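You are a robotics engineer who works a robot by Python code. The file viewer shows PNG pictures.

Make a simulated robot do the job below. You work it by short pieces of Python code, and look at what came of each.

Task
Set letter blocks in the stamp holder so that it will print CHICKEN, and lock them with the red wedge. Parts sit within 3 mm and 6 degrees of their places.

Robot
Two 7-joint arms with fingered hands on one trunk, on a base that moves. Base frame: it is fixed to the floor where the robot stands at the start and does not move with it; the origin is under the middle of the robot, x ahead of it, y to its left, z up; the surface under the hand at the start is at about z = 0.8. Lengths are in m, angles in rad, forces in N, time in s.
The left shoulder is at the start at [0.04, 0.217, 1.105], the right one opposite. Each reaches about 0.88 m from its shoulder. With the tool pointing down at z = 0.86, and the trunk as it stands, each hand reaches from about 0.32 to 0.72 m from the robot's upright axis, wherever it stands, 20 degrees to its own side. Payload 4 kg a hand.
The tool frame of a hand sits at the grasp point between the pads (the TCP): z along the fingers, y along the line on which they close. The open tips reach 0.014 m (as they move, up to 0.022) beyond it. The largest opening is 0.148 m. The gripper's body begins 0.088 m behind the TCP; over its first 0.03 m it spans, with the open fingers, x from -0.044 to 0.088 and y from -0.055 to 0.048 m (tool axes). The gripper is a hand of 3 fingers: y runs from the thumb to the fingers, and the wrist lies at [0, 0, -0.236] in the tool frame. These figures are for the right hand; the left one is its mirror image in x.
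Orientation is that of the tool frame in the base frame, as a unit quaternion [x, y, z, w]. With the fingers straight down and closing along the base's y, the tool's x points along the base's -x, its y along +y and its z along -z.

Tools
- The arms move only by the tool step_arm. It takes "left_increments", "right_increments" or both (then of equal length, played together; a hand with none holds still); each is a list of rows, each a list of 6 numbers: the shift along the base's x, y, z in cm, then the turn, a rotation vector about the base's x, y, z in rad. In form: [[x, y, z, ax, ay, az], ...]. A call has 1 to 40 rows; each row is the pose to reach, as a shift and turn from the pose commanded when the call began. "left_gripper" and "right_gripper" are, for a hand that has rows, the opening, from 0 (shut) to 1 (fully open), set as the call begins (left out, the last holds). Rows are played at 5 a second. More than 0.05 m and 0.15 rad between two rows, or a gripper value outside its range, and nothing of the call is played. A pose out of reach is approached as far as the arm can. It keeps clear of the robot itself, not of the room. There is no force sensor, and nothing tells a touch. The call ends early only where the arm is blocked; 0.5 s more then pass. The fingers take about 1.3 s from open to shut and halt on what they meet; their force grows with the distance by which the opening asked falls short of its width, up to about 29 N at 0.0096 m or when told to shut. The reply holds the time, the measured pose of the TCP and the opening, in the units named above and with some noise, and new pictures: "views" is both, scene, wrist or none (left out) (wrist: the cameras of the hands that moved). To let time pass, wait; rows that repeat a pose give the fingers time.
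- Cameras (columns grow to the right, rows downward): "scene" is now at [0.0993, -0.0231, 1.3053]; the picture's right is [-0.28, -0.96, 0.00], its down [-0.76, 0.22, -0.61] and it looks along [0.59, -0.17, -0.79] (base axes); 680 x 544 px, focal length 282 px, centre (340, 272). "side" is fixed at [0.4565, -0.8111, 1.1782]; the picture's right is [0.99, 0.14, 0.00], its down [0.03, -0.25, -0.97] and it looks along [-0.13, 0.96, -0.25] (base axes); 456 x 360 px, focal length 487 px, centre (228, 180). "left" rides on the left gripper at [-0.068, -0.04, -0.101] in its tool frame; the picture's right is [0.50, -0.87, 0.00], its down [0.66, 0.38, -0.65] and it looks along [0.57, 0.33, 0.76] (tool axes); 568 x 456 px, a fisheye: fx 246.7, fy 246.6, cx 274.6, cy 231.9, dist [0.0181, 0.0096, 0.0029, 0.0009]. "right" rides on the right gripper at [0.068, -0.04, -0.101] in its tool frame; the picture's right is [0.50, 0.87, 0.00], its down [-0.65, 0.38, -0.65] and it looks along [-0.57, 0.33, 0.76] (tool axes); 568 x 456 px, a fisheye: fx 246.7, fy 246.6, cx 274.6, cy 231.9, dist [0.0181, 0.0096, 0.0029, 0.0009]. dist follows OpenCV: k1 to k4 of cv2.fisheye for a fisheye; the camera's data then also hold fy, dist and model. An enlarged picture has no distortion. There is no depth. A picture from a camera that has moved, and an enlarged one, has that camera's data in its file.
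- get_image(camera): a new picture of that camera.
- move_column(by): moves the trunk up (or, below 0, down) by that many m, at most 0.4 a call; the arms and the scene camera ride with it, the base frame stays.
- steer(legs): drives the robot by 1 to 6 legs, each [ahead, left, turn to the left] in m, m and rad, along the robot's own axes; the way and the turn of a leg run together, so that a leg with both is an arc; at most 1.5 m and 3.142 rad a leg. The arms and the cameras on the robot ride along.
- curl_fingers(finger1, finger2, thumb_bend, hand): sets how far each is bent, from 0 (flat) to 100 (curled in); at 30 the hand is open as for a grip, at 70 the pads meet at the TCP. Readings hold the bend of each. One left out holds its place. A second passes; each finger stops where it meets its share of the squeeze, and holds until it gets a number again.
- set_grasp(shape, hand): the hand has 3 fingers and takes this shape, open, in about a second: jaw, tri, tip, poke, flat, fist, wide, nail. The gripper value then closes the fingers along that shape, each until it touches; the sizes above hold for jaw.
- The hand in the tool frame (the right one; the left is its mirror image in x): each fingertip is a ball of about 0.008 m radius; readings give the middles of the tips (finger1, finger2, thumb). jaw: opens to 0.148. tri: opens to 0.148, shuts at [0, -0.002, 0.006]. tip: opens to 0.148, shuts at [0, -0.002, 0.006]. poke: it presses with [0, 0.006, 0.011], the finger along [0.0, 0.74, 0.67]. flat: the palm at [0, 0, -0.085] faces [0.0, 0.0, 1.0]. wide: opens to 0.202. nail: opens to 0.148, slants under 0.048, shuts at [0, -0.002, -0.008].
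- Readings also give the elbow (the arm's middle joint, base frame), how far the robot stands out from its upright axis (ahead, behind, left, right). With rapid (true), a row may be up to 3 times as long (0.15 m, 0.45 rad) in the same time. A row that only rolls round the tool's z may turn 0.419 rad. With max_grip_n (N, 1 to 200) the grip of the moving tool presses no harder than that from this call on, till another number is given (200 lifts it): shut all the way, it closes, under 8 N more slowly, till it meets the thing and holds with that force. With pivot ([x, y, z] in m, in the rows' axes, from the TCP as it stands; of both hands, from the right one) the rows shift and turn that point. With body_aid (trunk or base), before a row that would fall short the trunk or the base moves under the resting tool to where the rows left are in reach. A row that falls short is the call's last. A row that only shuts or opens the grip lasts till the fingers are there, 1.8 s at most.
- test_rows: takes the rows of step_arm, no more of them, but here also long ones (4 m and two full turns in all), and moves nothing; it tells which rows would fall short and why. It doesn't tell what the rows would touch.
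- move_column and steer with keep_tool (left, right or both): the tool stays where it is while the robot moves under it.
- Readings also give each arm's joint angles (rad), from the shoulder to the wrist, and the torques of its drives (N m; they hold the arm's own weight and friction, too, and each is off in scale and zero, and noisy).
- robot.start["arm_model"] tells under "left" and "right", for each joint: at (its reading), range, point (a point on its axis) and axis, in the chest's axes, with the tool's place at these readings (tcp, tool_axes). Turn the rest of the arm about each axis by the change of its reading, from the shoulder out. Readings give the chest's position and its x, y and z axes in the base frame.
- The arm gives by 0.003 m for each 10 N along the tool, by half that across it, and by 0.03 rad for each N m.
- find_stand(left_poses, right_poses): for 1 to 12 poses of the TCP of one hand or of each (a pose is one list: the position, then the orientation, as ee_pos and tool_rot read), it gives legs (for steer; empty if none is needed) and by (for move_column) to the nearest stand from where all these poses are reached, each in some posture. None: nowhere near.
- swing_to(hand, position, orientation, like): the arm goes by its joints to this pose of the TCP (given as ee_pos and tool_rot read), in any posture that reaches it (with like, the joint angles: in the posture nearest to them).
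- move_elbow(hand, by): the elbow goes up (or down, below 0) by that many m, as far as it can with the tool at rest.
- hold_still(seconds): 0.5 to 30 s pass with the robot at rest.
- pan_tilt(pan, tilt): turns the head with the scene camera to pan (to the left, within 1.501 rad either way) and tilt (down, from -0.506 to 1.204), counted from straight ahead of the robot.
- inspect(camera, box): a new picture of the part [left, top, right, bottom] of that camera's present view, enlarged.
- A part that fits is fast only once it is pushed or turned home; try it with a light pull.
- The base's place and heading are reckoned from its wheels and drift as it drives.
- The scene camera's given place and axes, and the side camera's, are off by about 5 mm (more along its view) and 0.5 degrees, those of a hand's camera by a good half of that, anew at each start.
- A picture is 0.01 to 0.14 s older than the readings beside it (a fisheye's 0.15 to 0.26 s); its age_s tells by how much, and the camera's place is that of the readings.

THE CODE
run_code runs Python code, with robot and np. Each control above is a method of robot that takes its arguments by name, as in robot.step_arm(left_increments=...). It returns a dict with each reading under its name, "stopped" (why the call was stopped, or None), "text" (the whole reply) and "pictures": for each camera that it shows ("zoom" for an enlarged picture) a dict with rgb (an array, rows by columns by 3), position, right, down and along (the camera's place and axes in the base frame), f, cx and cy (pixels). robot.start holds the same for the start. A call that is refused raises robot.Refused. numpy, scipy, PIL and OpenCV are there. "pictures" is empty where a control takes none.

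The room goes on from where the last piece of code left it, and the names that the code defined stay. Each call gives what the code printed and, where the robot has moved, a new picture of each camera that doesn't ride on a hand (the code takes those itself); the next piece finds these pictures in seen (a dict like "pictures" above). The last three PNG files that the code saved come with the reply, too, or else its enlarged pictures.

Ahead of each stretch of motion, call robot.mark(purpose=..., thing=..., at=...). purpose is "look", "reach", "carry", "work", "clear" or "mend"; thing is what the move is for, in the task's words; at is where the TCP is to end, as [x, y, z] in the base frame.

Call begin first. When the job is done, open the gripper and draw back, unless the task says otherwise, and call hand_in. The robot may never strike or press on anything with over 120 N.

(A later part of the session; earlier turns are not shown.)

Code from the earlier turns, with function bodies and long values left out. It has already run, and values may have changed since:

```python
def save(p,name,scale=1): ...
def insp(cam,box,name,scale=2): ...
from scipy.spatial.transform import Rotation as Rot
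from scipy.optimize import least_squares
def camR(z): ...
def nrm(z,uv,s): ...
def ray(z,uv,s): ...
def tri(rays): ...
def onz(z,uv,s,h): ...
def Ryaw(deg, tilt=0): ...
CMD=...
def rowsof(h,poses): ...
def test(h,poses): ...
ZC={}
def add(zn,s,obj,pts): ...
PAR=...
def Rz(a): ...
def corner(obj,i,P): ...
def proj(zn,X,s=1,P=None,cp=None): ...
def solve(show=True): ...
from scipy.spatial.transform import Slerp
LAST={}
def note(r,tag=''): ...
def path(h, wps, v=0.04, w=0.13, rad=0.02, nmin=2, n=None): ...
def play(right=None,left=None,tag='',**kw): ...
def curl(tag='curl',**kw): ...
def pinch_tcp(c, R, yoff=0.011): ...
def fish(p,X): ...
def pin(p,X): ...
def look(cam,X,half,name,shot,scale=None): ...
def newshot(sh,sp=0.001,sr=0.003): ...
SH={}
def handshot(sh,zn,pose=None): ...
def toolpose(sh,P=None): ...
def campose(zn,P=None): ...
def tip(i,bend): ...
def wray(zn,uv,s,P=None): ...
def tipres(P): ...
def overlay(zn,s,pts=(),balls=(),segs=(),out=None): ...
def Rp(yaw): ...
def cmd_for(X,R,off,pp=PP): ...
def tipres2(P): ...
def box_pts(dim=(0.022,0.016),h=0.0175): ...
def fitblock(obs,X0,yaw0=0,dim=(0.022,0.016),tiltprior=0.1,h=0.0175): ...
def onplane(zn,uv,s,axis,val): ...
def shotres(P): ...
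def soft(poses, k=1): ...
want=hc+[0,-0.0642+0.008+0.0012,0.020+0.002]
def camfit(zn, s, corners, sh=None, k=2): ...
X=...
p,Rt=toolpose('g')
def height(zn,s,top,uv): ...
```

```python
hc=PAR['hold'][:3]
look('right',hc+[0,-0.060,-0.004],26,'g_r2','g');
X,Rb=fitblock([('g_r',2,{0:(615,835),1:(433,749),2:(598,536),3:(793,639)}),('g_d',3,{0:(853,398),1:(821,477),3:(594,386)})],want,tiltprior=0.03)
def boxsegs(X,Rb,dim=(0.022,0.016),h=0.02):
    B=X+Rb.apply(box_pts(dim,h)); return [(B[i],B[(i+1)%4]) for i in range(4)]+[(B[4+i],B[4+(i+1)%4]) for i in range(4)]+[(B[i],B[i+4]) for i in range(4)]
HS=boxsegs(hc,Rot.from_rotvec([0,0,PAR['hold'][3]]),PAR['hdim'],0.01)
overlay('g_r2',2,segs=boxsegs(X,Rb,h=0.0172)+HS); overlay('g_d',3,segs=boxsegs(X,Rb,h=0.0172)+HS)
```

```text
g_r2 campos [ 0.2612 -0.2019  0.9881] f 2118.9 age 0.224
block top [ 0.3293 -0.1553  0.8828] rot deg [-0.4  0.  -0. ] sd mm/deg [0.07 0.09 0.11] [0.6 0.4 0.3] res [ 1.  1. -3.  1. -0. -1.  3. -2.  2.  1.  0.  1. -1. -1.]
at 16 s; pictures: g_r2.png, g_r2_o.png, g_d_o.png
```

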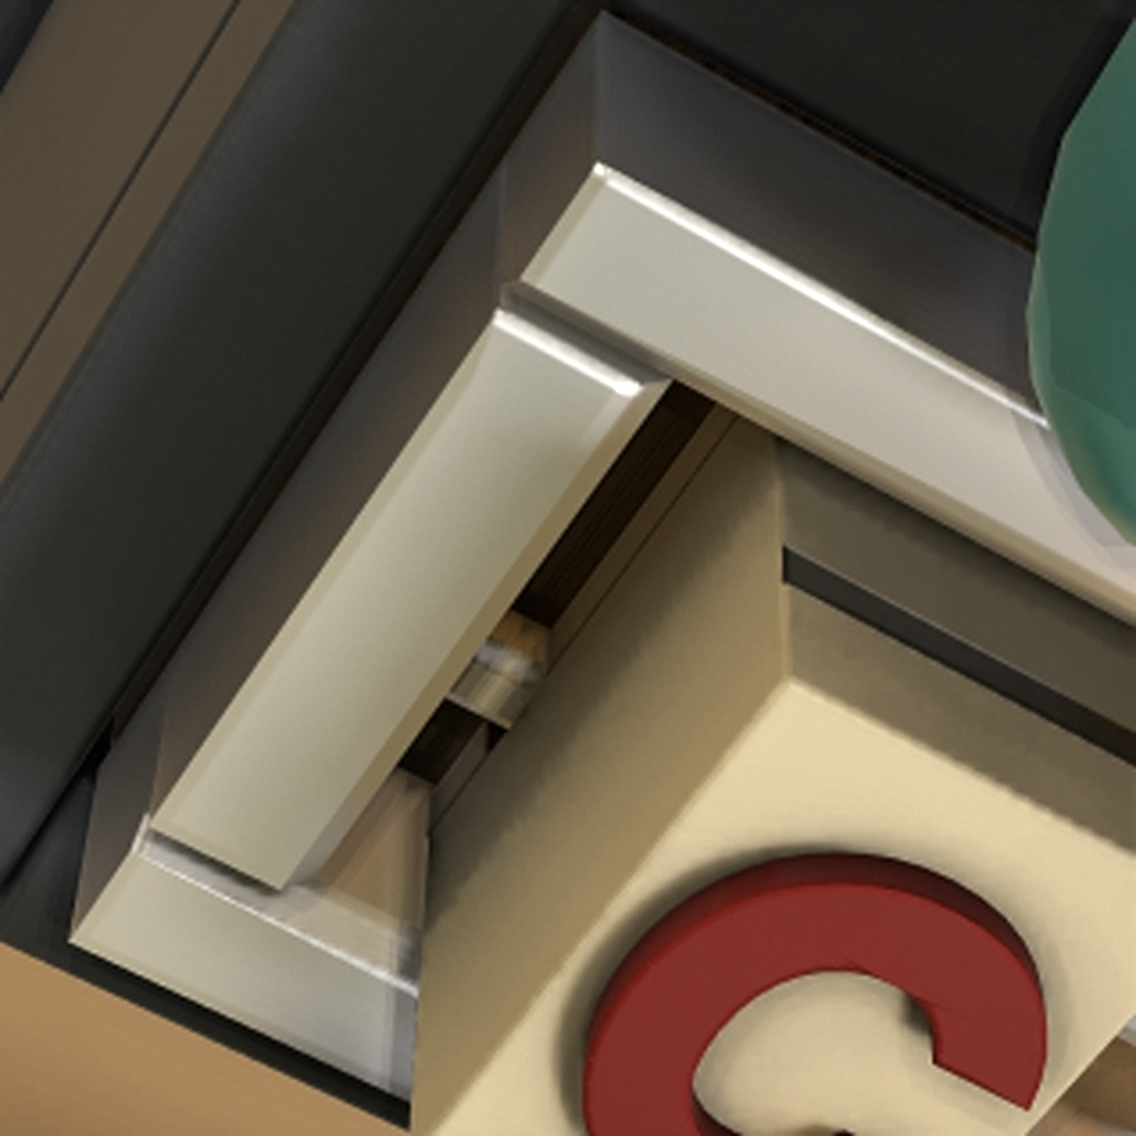

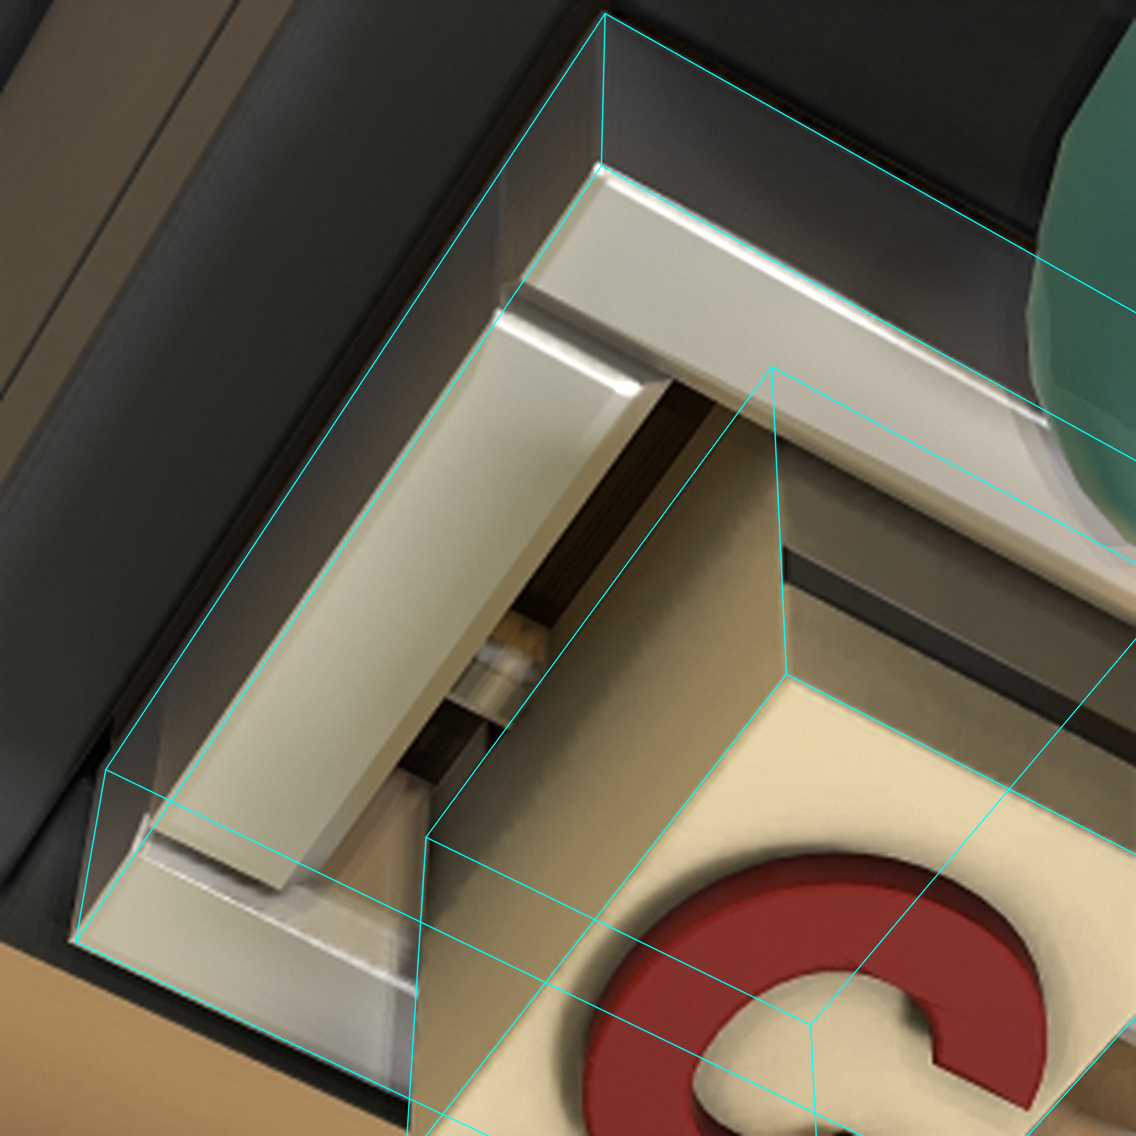

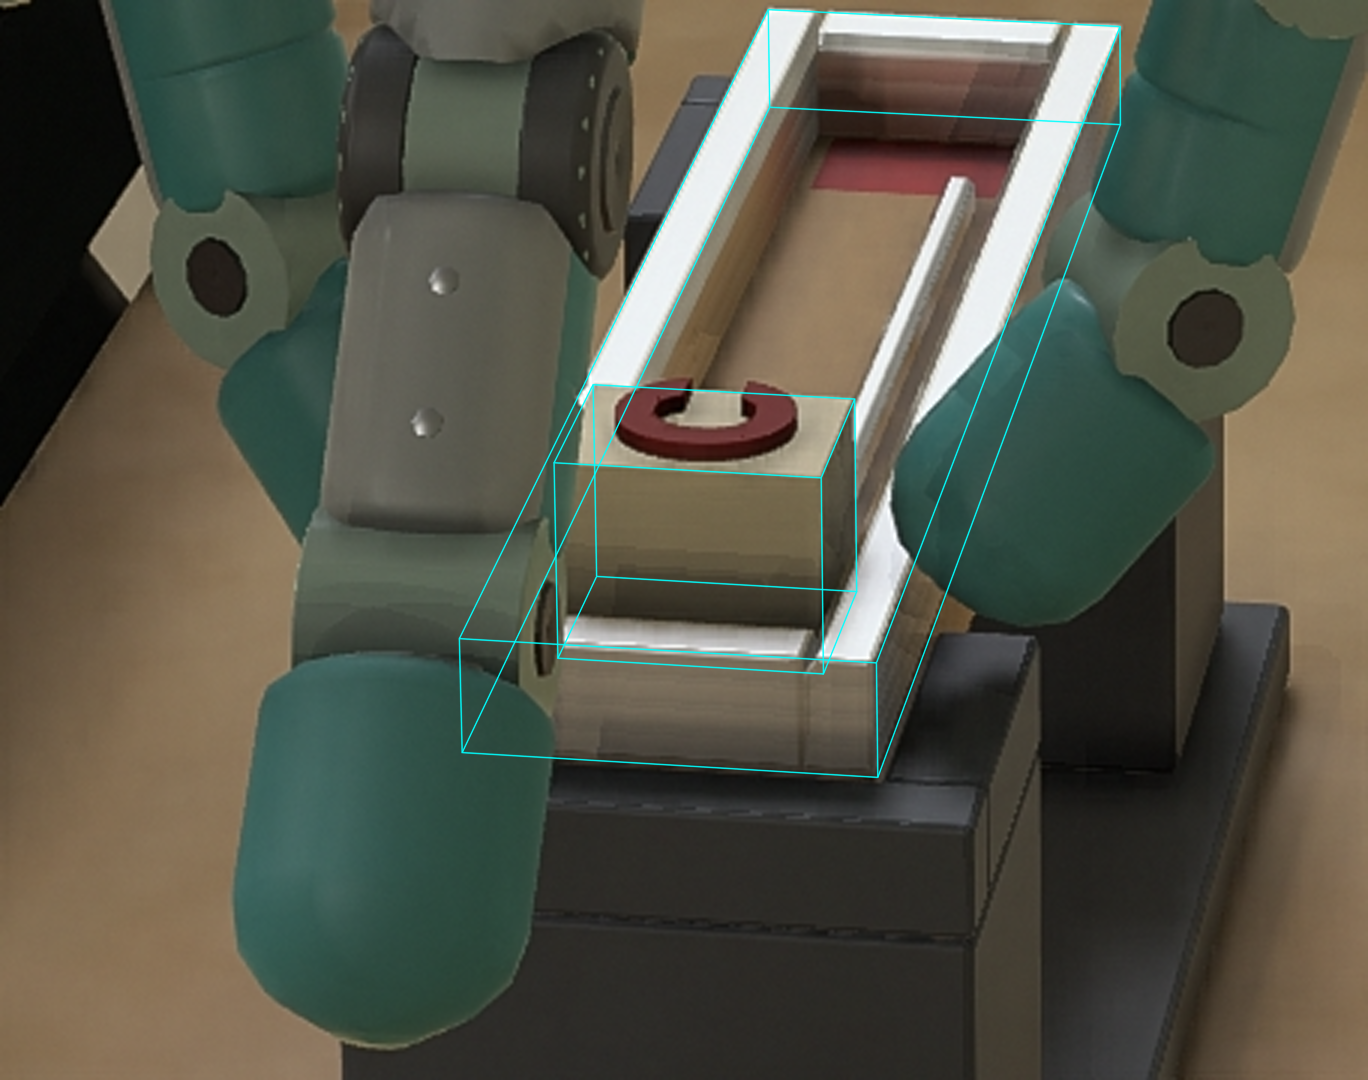

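```python
def gval(r): return float(2*(r-0.008)/0.148)
def land(poses,tail=(0.0015,0.0003)):
    # make the final approach fade out
    pa=poses[-2] if len(poses)>1 else CMD['right']; pb=poses[-1]; L=max(np.linalg.norm(pb[0]-pa[0]),1e-9); out=list(poses[:-1])
    for t in tail:
        if t<L*0.6:
            f=1-t/L; out.append((pa[0]+(pb[0]-pa[0])*f,Slerp([0,1],Rot.concatenate([pa[1],pb[1]]))(f)))
    return out+[pb]
PA=np.array([0,0.0005,0.006])
RI=Ryaw(-90+np.degrees(PAR['I'][2])); gI=cmd_for(np.r_[PAR['I'][:2],PAR['top']-0.003],RI,PAR['off'],PA); print(gI)
c0=CMD['right'][0]
pr=land(path('right',[(c0+[0,0,0.028],CMD['right'][1]),([0.41,-0.145,0.912],Ryaw(-50)),(gI+[0,0,0.04],RI),(gI+[0,0,0.013],RI)],v=0.025,rad=0.02))
print(len(pr),robot.test_rows(right_increments=rowsof('right',pr))['text'])
```

```text
[ 0.4668 -0.1307  0.8312]
20 right hand would fall short: row 13, 14, 15, 16, 17, 18, 19, 20 (row 13: joint 5, 7 at its end (1 is at the shoulder); short by 0.01 m and 0.122 rad; another posture of the arm reaches the last pose; with body_aid the robot looks for a place from which the rows are in reach)
right fingertips at the last pose, as now bent (base frame): [[0.482, -0.108, 0.839], [0.475, -0.154, 0.839], [0.361, -0.115, 0.852]]
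at 16 s; pictures: scene, side
```

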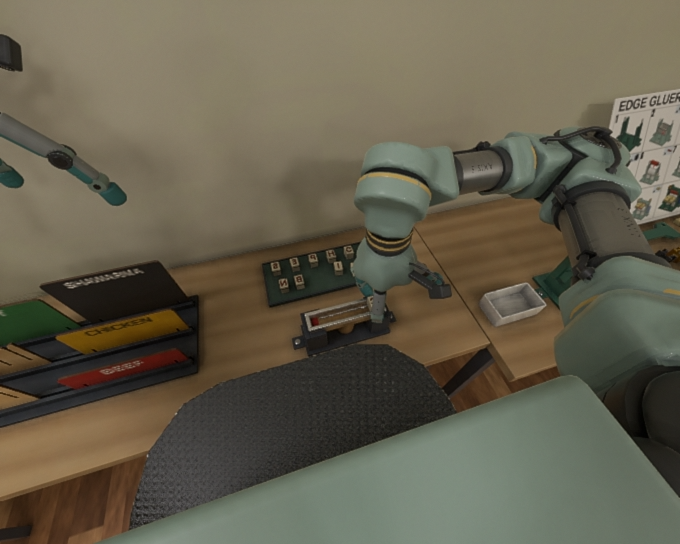

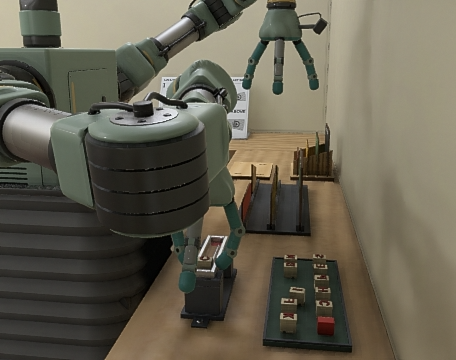

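```python
PA=np.array([-0.0004,-0.00025,0.006])
RI=Ryaw(30+np.degrees(PAR['I'][2])); gI=cmd_for(np.r_[PAR['I'][:2],PAR['top']-0.003],RI,PAR['off'],PA); print(gI)
pr=land(path('right',[(c0+[0,0,0.032],CMD['right'][1]),([0.41,-0.145,0.912],Ryaw(12)),(gI+[0,0,0.04],RI),(gI+[0,0,0.014],RI)],v=0.025,rad=0.02))
t=robot.test_rows(right_increments=rowsof('right',pr))['text']; print(len(pr),t)
if 'every row' in t:
    robot.mark(purpose='reach',thing='letter block I',at=list(map(float,gI)))
    play(right=pr,tag='overI',right_gripper=gval(0.0255))
    XI=np.r_[PAR['I'][:2],PAR['top']]
    look('right',XI,100,'i_r','i'); look('side',XI+[0,0,0.005],30,'i_d','i'); look('side',hc,30,'i_d2','i');
```

```text
[ 0.4669 -0.1307  0.8312]
13 every row is in reach
right fingertips at the last pose, as now bent (base frame): [[0.439, -0.126, 0.84], [0.482, -0.108, 0.84], [0.506, -0.227, 0.853]]
overI t 18.9 stop None pos [ 0.4653 -0.1292  0.8438] err mm [-1.6  1.5 -1.4] rot err deg [ 0.09  0.13 -0.03]
   bend [61.0, 61.0, 60.0] tips [[0.0208, 0.0133, 0.0061], [-0.0222, 0.0128, 0.0064], [-0.0008, -0.0262, 0.0065]] w 0.036 chest [0.0051, 0.0009, 1.1053]
i_r campos [ 0.4169 -0.1904  0.9465] f 600.2 age 0.242
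i_d campos [ 0.4565 -0.8111  1.1782] f 2921.8 age 0.048
i_d2 campos [ 0.4565 -0.8111  1.1782] f 2921.8 age 0.048
at 19 s; pictures: scene, side, i_r.png, i_d.png, i_d2.png
```

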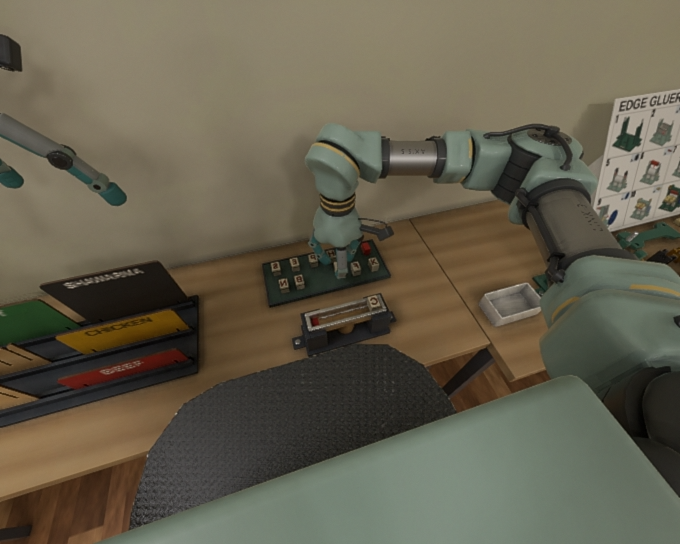

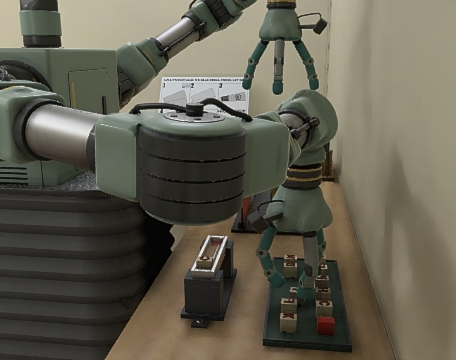

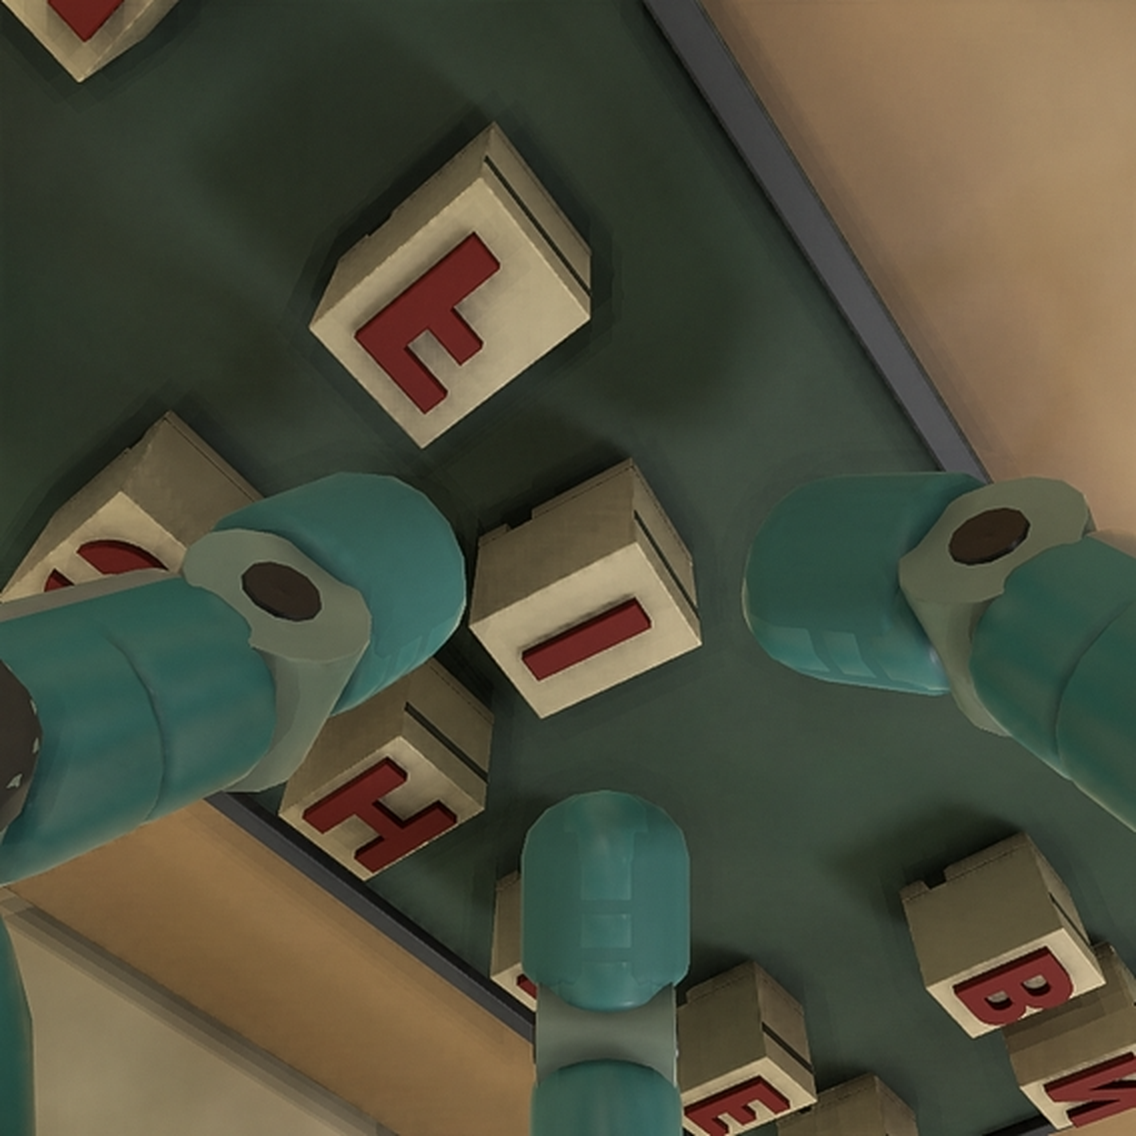

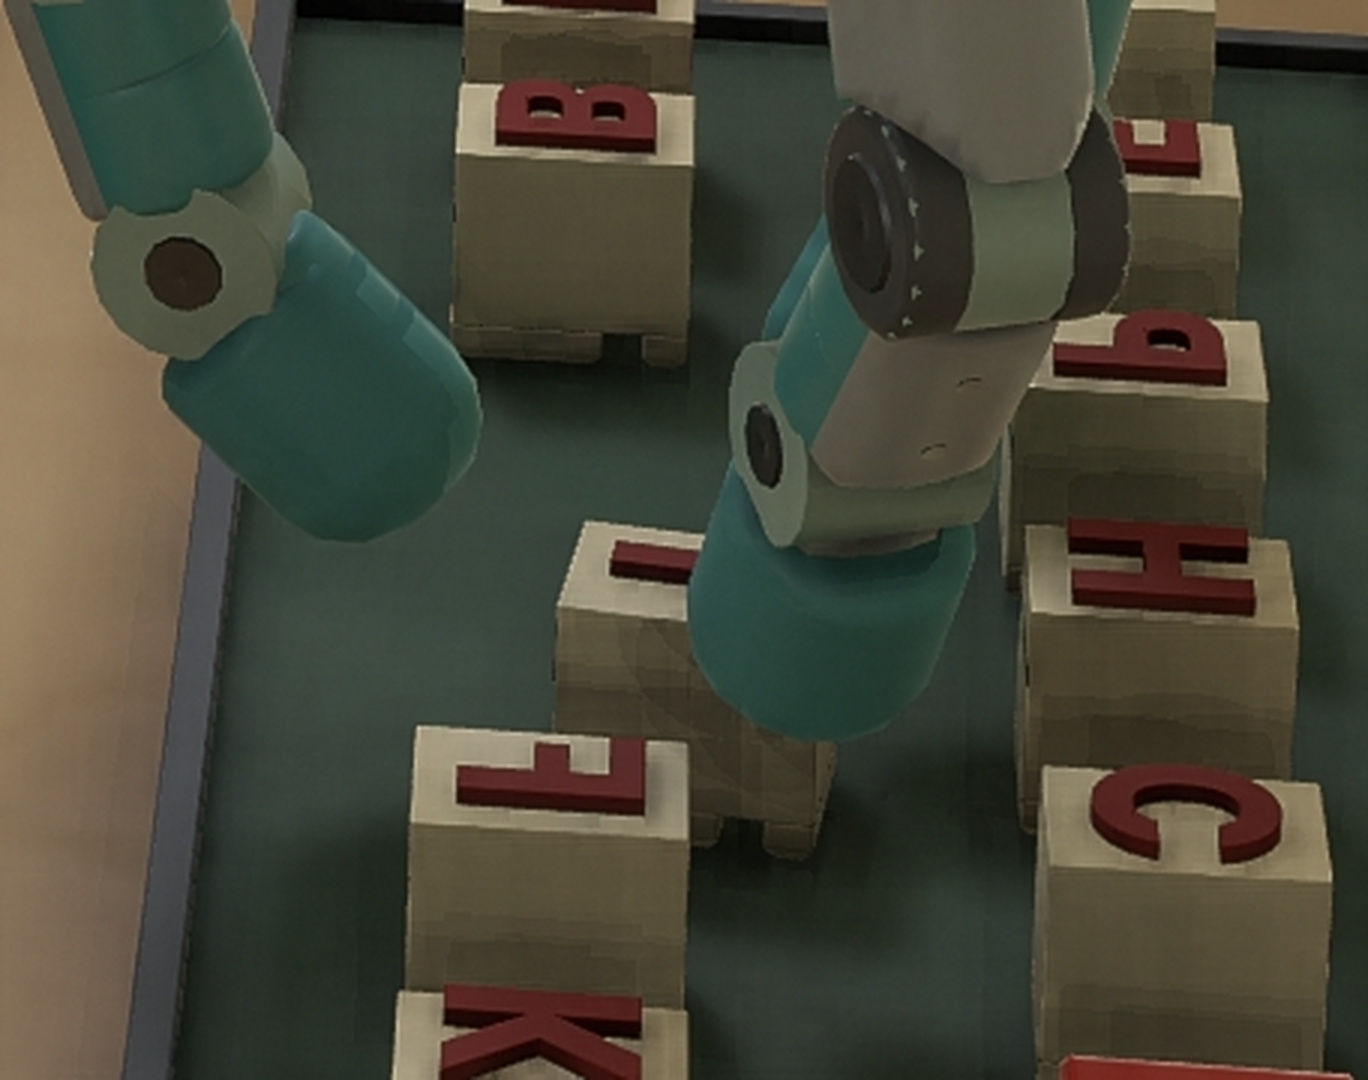

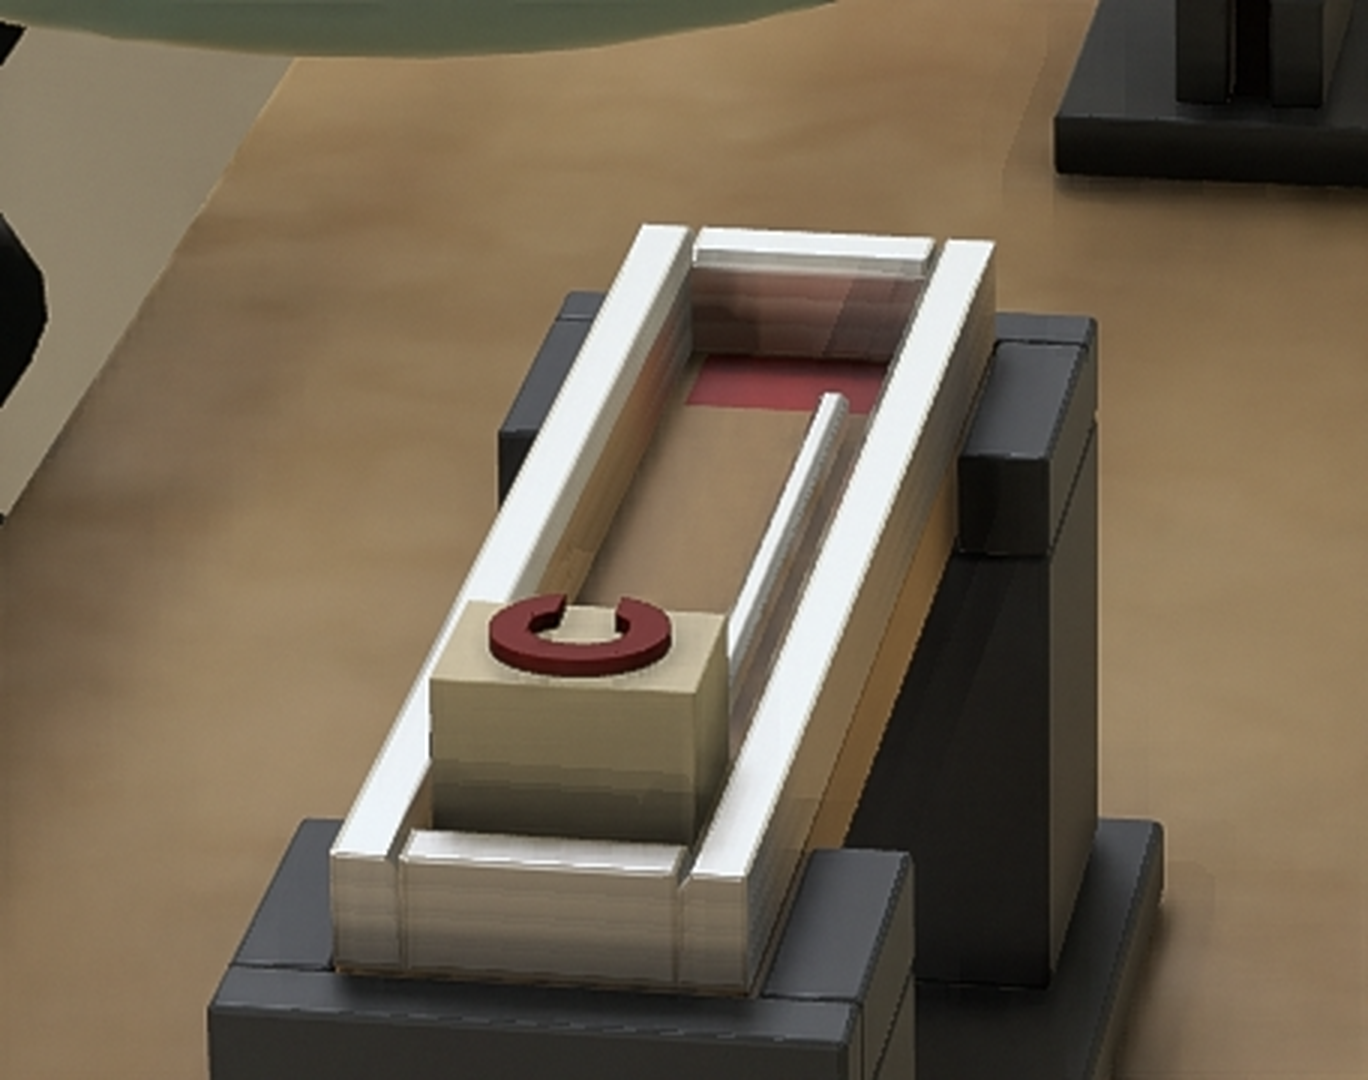

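```python
def seen_(zn,s,**kw):
    sh=ZC[zn][1]
    if sh not in SH: handshot(sh,zn)
    for k,v in kw.items(): add(zn,s,k,v)
seen_('i_r',2,F=[(422,448),(310,325),(482,176),(592,317)],I=[(541,718),(468,622),(635,543),(703,643)],H=[(365,880),(279,814),(398,736),(485,806)],B=[(973,1038),(925,989),(1058,937),(1105,983)],K=[(80,82)])
SH['g']['moving']=True
solve(['top','bdim','I','T_i','m_right','off'])
p,Rt=toolpose('i'); XI=np.r_[PAR['I'][:2],PAR['top']]
d=(XI-[0,0,0.003])-(p+Rt@PA); print('move',d*1000)
overlay('i_d',3,balls=[p+Rt@tip(i,60.5) for i in range(3)]); overlay('i_r',2,balls=[p+Rt@tip(i,60.5) for i in range(3)])
```

```text
rms px 1.34 worst [('i_r', 'B', 2, array([ 5., -9.])), ('a_r', 'E', 2, array([6., 2.])), ('r1', 'I', 2, array([4., 5.])), ('r1', 'H', 2, array([-1.,  5.]))]
top [0.8285] +- [0.0007]
bdim [0.0219 0.0159] +- [0.0001 0.0001]
I [ 0.4666 -0.1301 -0.1352] +- [0.0005 0.0004 0.0048]
m_right [-0.001  -0.0025  0.002  -0.0003  0.001  -0.0004] +- [0.0003 0.0003 0.0007 0.0014 0.0014 0.0017]
off [-0.0011  0.0009  0.0003  0.0003  0.0017 -0.0009] +- [0.0005 0.0005 0.0005 0.0014 0.0015 0.0014]
T_i [-0.0019  0.002  -0.0004 -0.0003  0.0022  0.001 ] +- [0.0003 0.0003 0.0004 0.0013 0.0013 0.0011]
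move [  1.1968  -1.2486 -13.4223]
at 19 s; pictures: i_d_o.png, i_r_o.png
```

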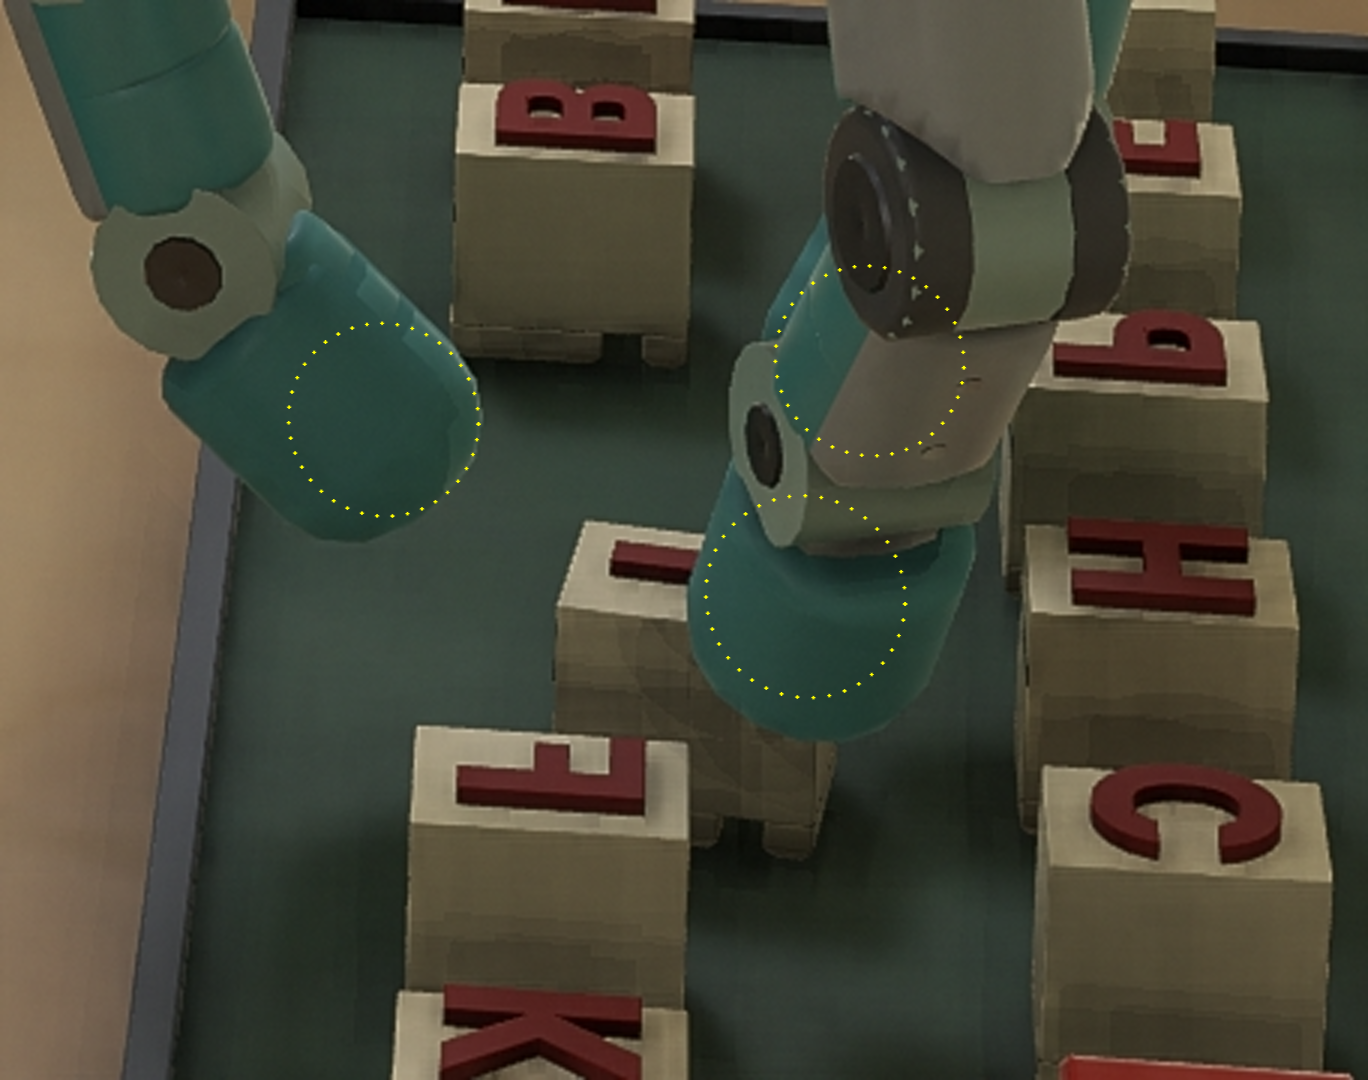

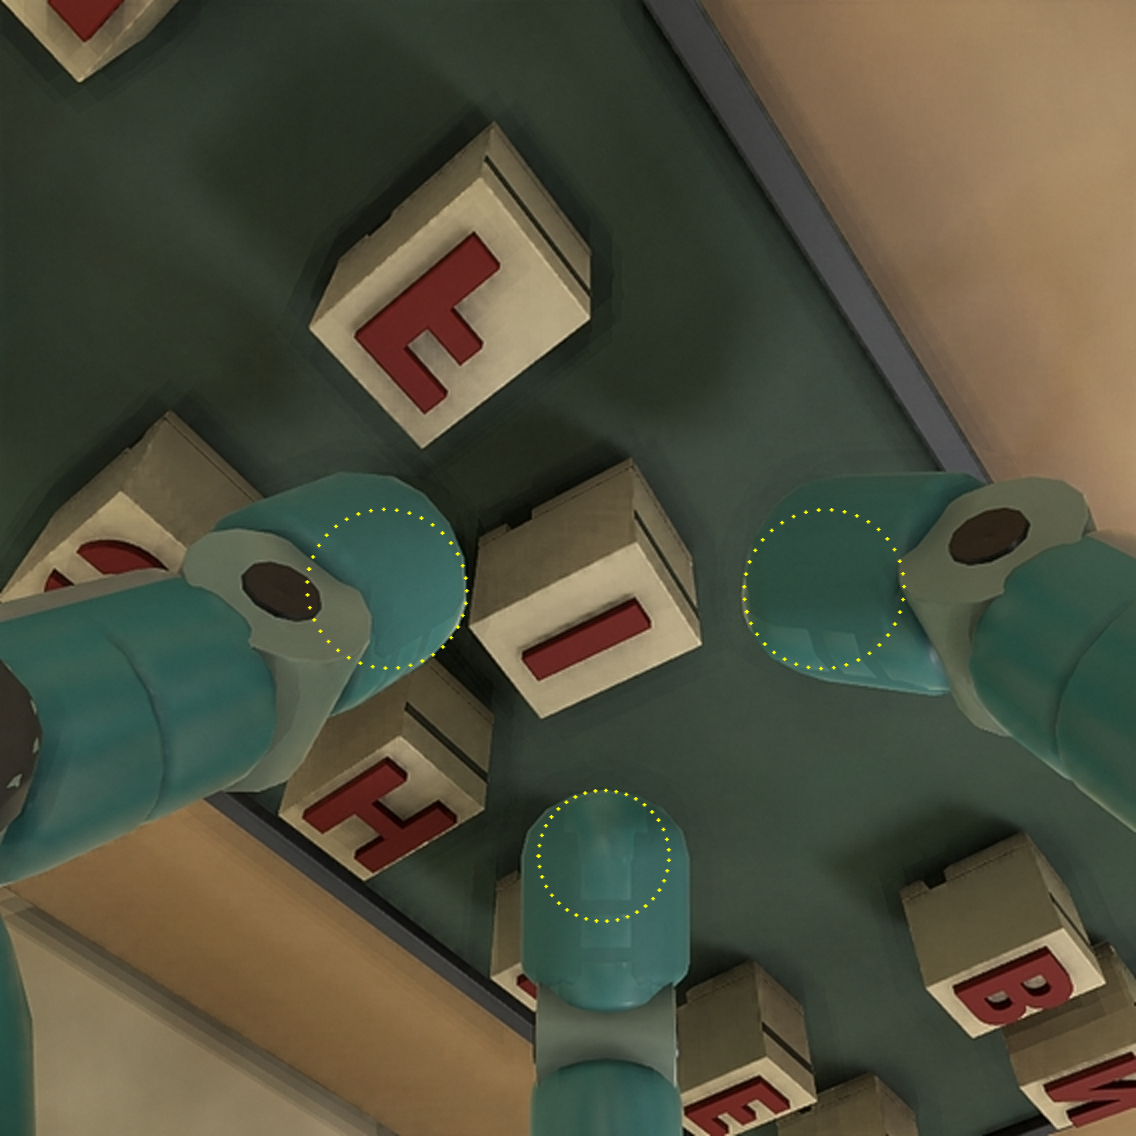

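```python
c0=CMD['right'][0]
play(right=[(c0+d*[min(1,f*2.5),min(1,f*2.5),f],RI) for f in (0.2,0.55,0.88,1.0)],tag='atI',right_gripper=gval(0.0215))
play(right=[(CMD['right'][0],RI)],tag='gripI',right_gripper=gval(0.0158))
look('right',XI,70,'j_r','j'); look('side',XI,30,'j_d','j');
```

```text
atI t 20.5 stop None pos [ 0.4648 -0.1309  0.832 ] err mm [-3.3  1.1  0.2] rot err deg [ 0.09  0.13 -0.03]
   bend [62.0, 62.0, 63.0] tips [[0.0196, 0.0105, 0.0059], [-0.0204, 0.0113, 0.0063], [-0.0004, -0.021, 0.0065]] w 0.0264 chest [0.005, 0.0008, 1.1053]
gripI t 21.5 stop None pos [ 0.4651 -0.131   0.8321] err mm [-3.   1.   0.3] rot err deg [ 0.09  0.13 -0.03]
   bend [69.0, 66.0, 66.0] tips [[0.0097, 0.0067, 0.0035], [-0.013, 0.0084, 0.0049], [-0.0002, -0.0138, 0.0047]] w 0.0174 chest [0.0051, 0.0008, 1.1053]
j_r campos [ 0.4179 -0.1942  0.9323] f 939.7 age 0.243
j_d campos [ 0.4565 -0.8111  1.1782] f 2921.8 age 0.049
at 22 s; pictures: scene, side, j_r.png, j_d.png
```

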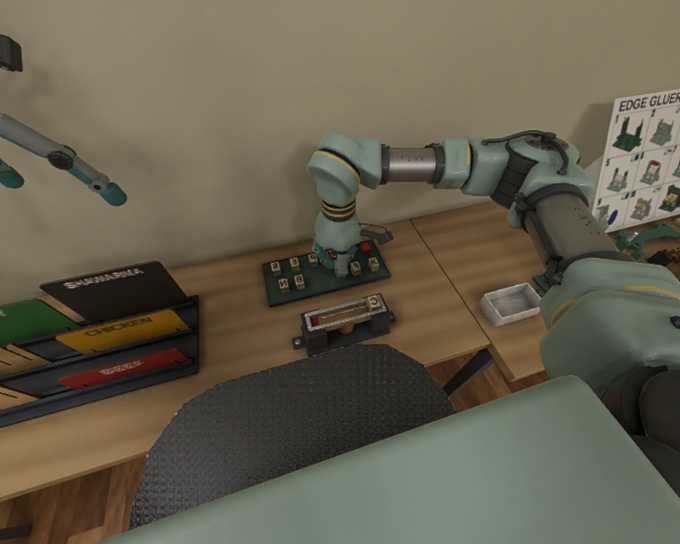

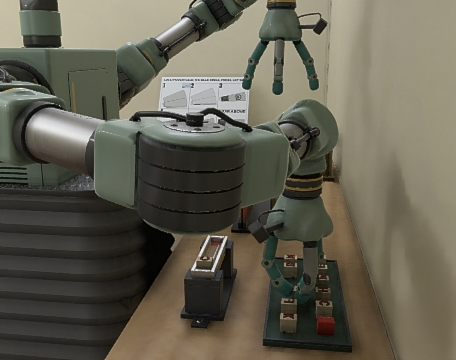

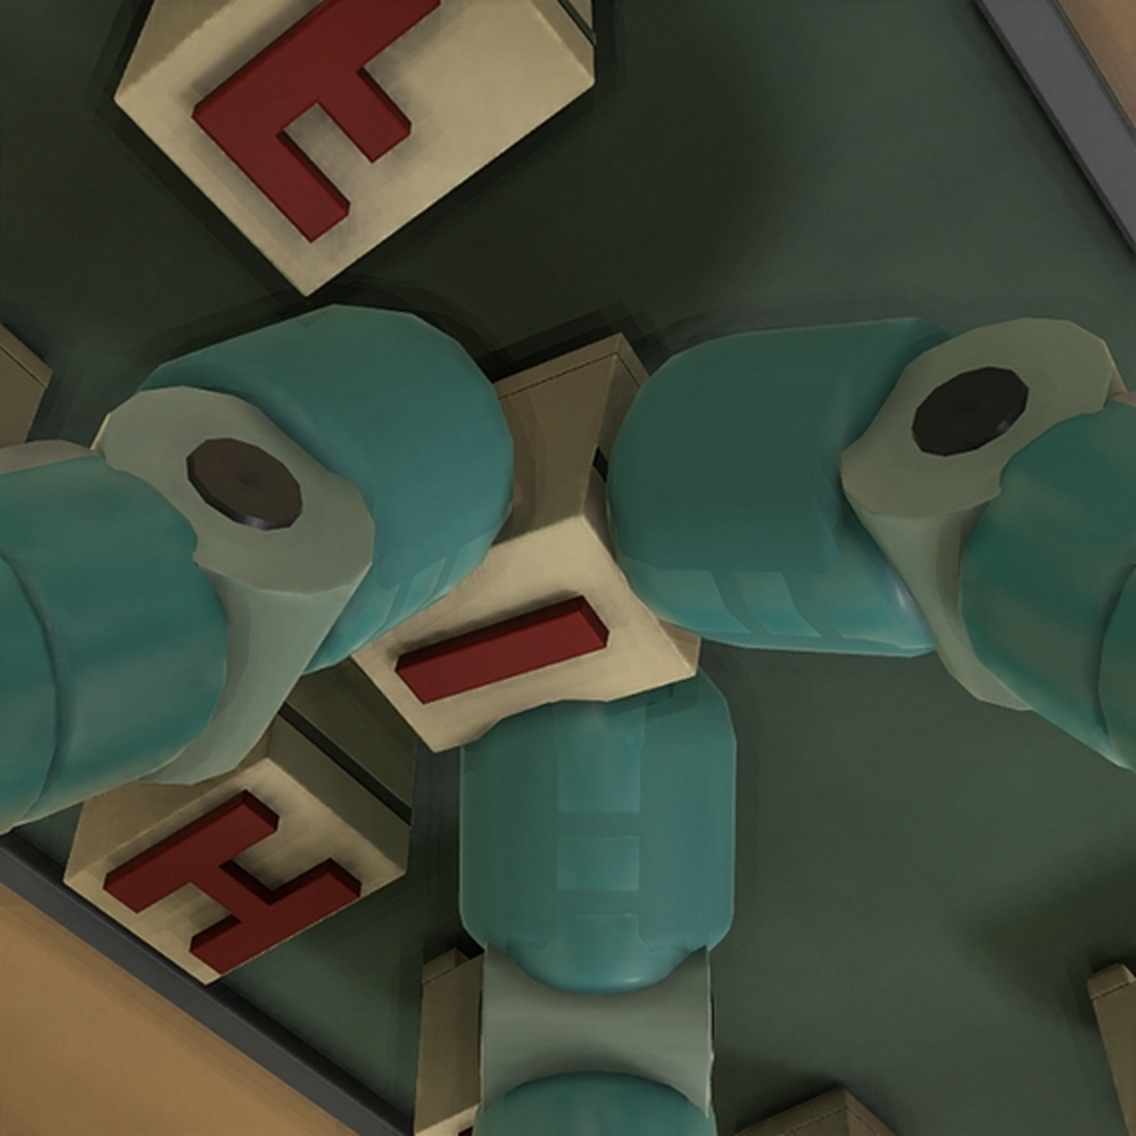

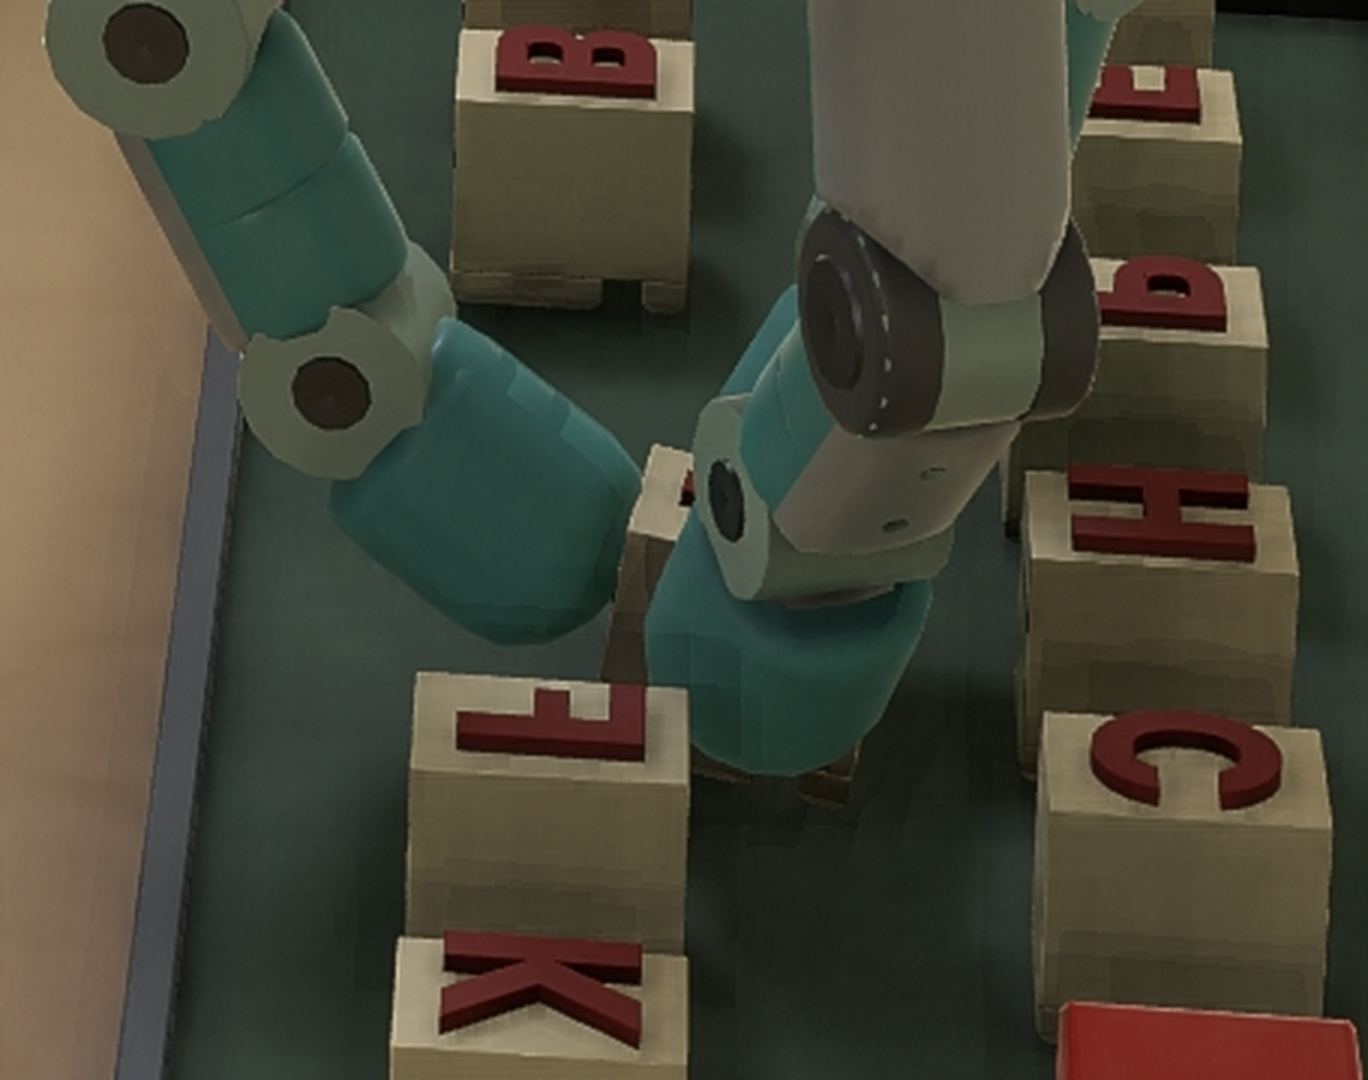

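```python
seen_('j_r',2,F=[(307,296),(114,99),None,(596,84)],H=[(206,984),(64,880),(266,758),(407,868)])
solve(['T_j'])
BD=(0.0219,0.0159)
X,Rb=fitblock([('j_r',2,{0:(435,752),2:(581,514),3:(696,674),6:(618,349)}),('j_d',3,{3:(653,446),2:(629,529),5:(855,778)})],XI,yaw0=-0.13,dim=BD,tiltprior=0.5,h=0.0172)
p,Rt=toolpose('j'); print('in tool',Rt.T@(X-p)*1000, 'shift',(X-XI)*1000)
overlay('j_r',2,segs=boxsegs(X,Rb,BD,0.0172)); overlay('j_d',3,segs=boxsegs(X,Rb,BD,0.0172))
tips=np.array(LAST['right_fingertips']); print('tips in block frame',Rb.inv().apply(p+tips@Rt.T-X)*1000)
```

```text
rms px 1.34 worst [('i_r', 'B', 2, array([ 5., -9.])), ('a_r', 'E', 2, array([6., 2.])), ('r1', 'I', 2, array([4., 5.])), ('r1', 'H', 2, array([-1.,  5.]))]
T_j [-0.002   0.0009 -0.0001 -0.      0.0033 -0.0001] +- [0.0003 0.0003 0.0004 0.0014 0.0013 0.0012]
block top [ 0.4724 -0.131   0.8297] rot deg [ 0.2  9.  -7.5] sd mm/deg [0.08 0.13 0.14] [0.5 0.4 0.4] res [ 1.  1.  2. -3.  2. -2. -5.  3.  4. -2.  2. -1. -5.  2.]
in tool [-5.9041 -2.3469  2.0407] shift [ 5.7944 -0.9441  1.2313]
tips in block frame [[-17.6001   0.113   -4.2059]
 [  1.2388  12.8694  -2.6206]
 [  1.1473 -12.757   -2.5932]]
at 22 s; pictures: j_r_o.png, j_d_o.png
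```

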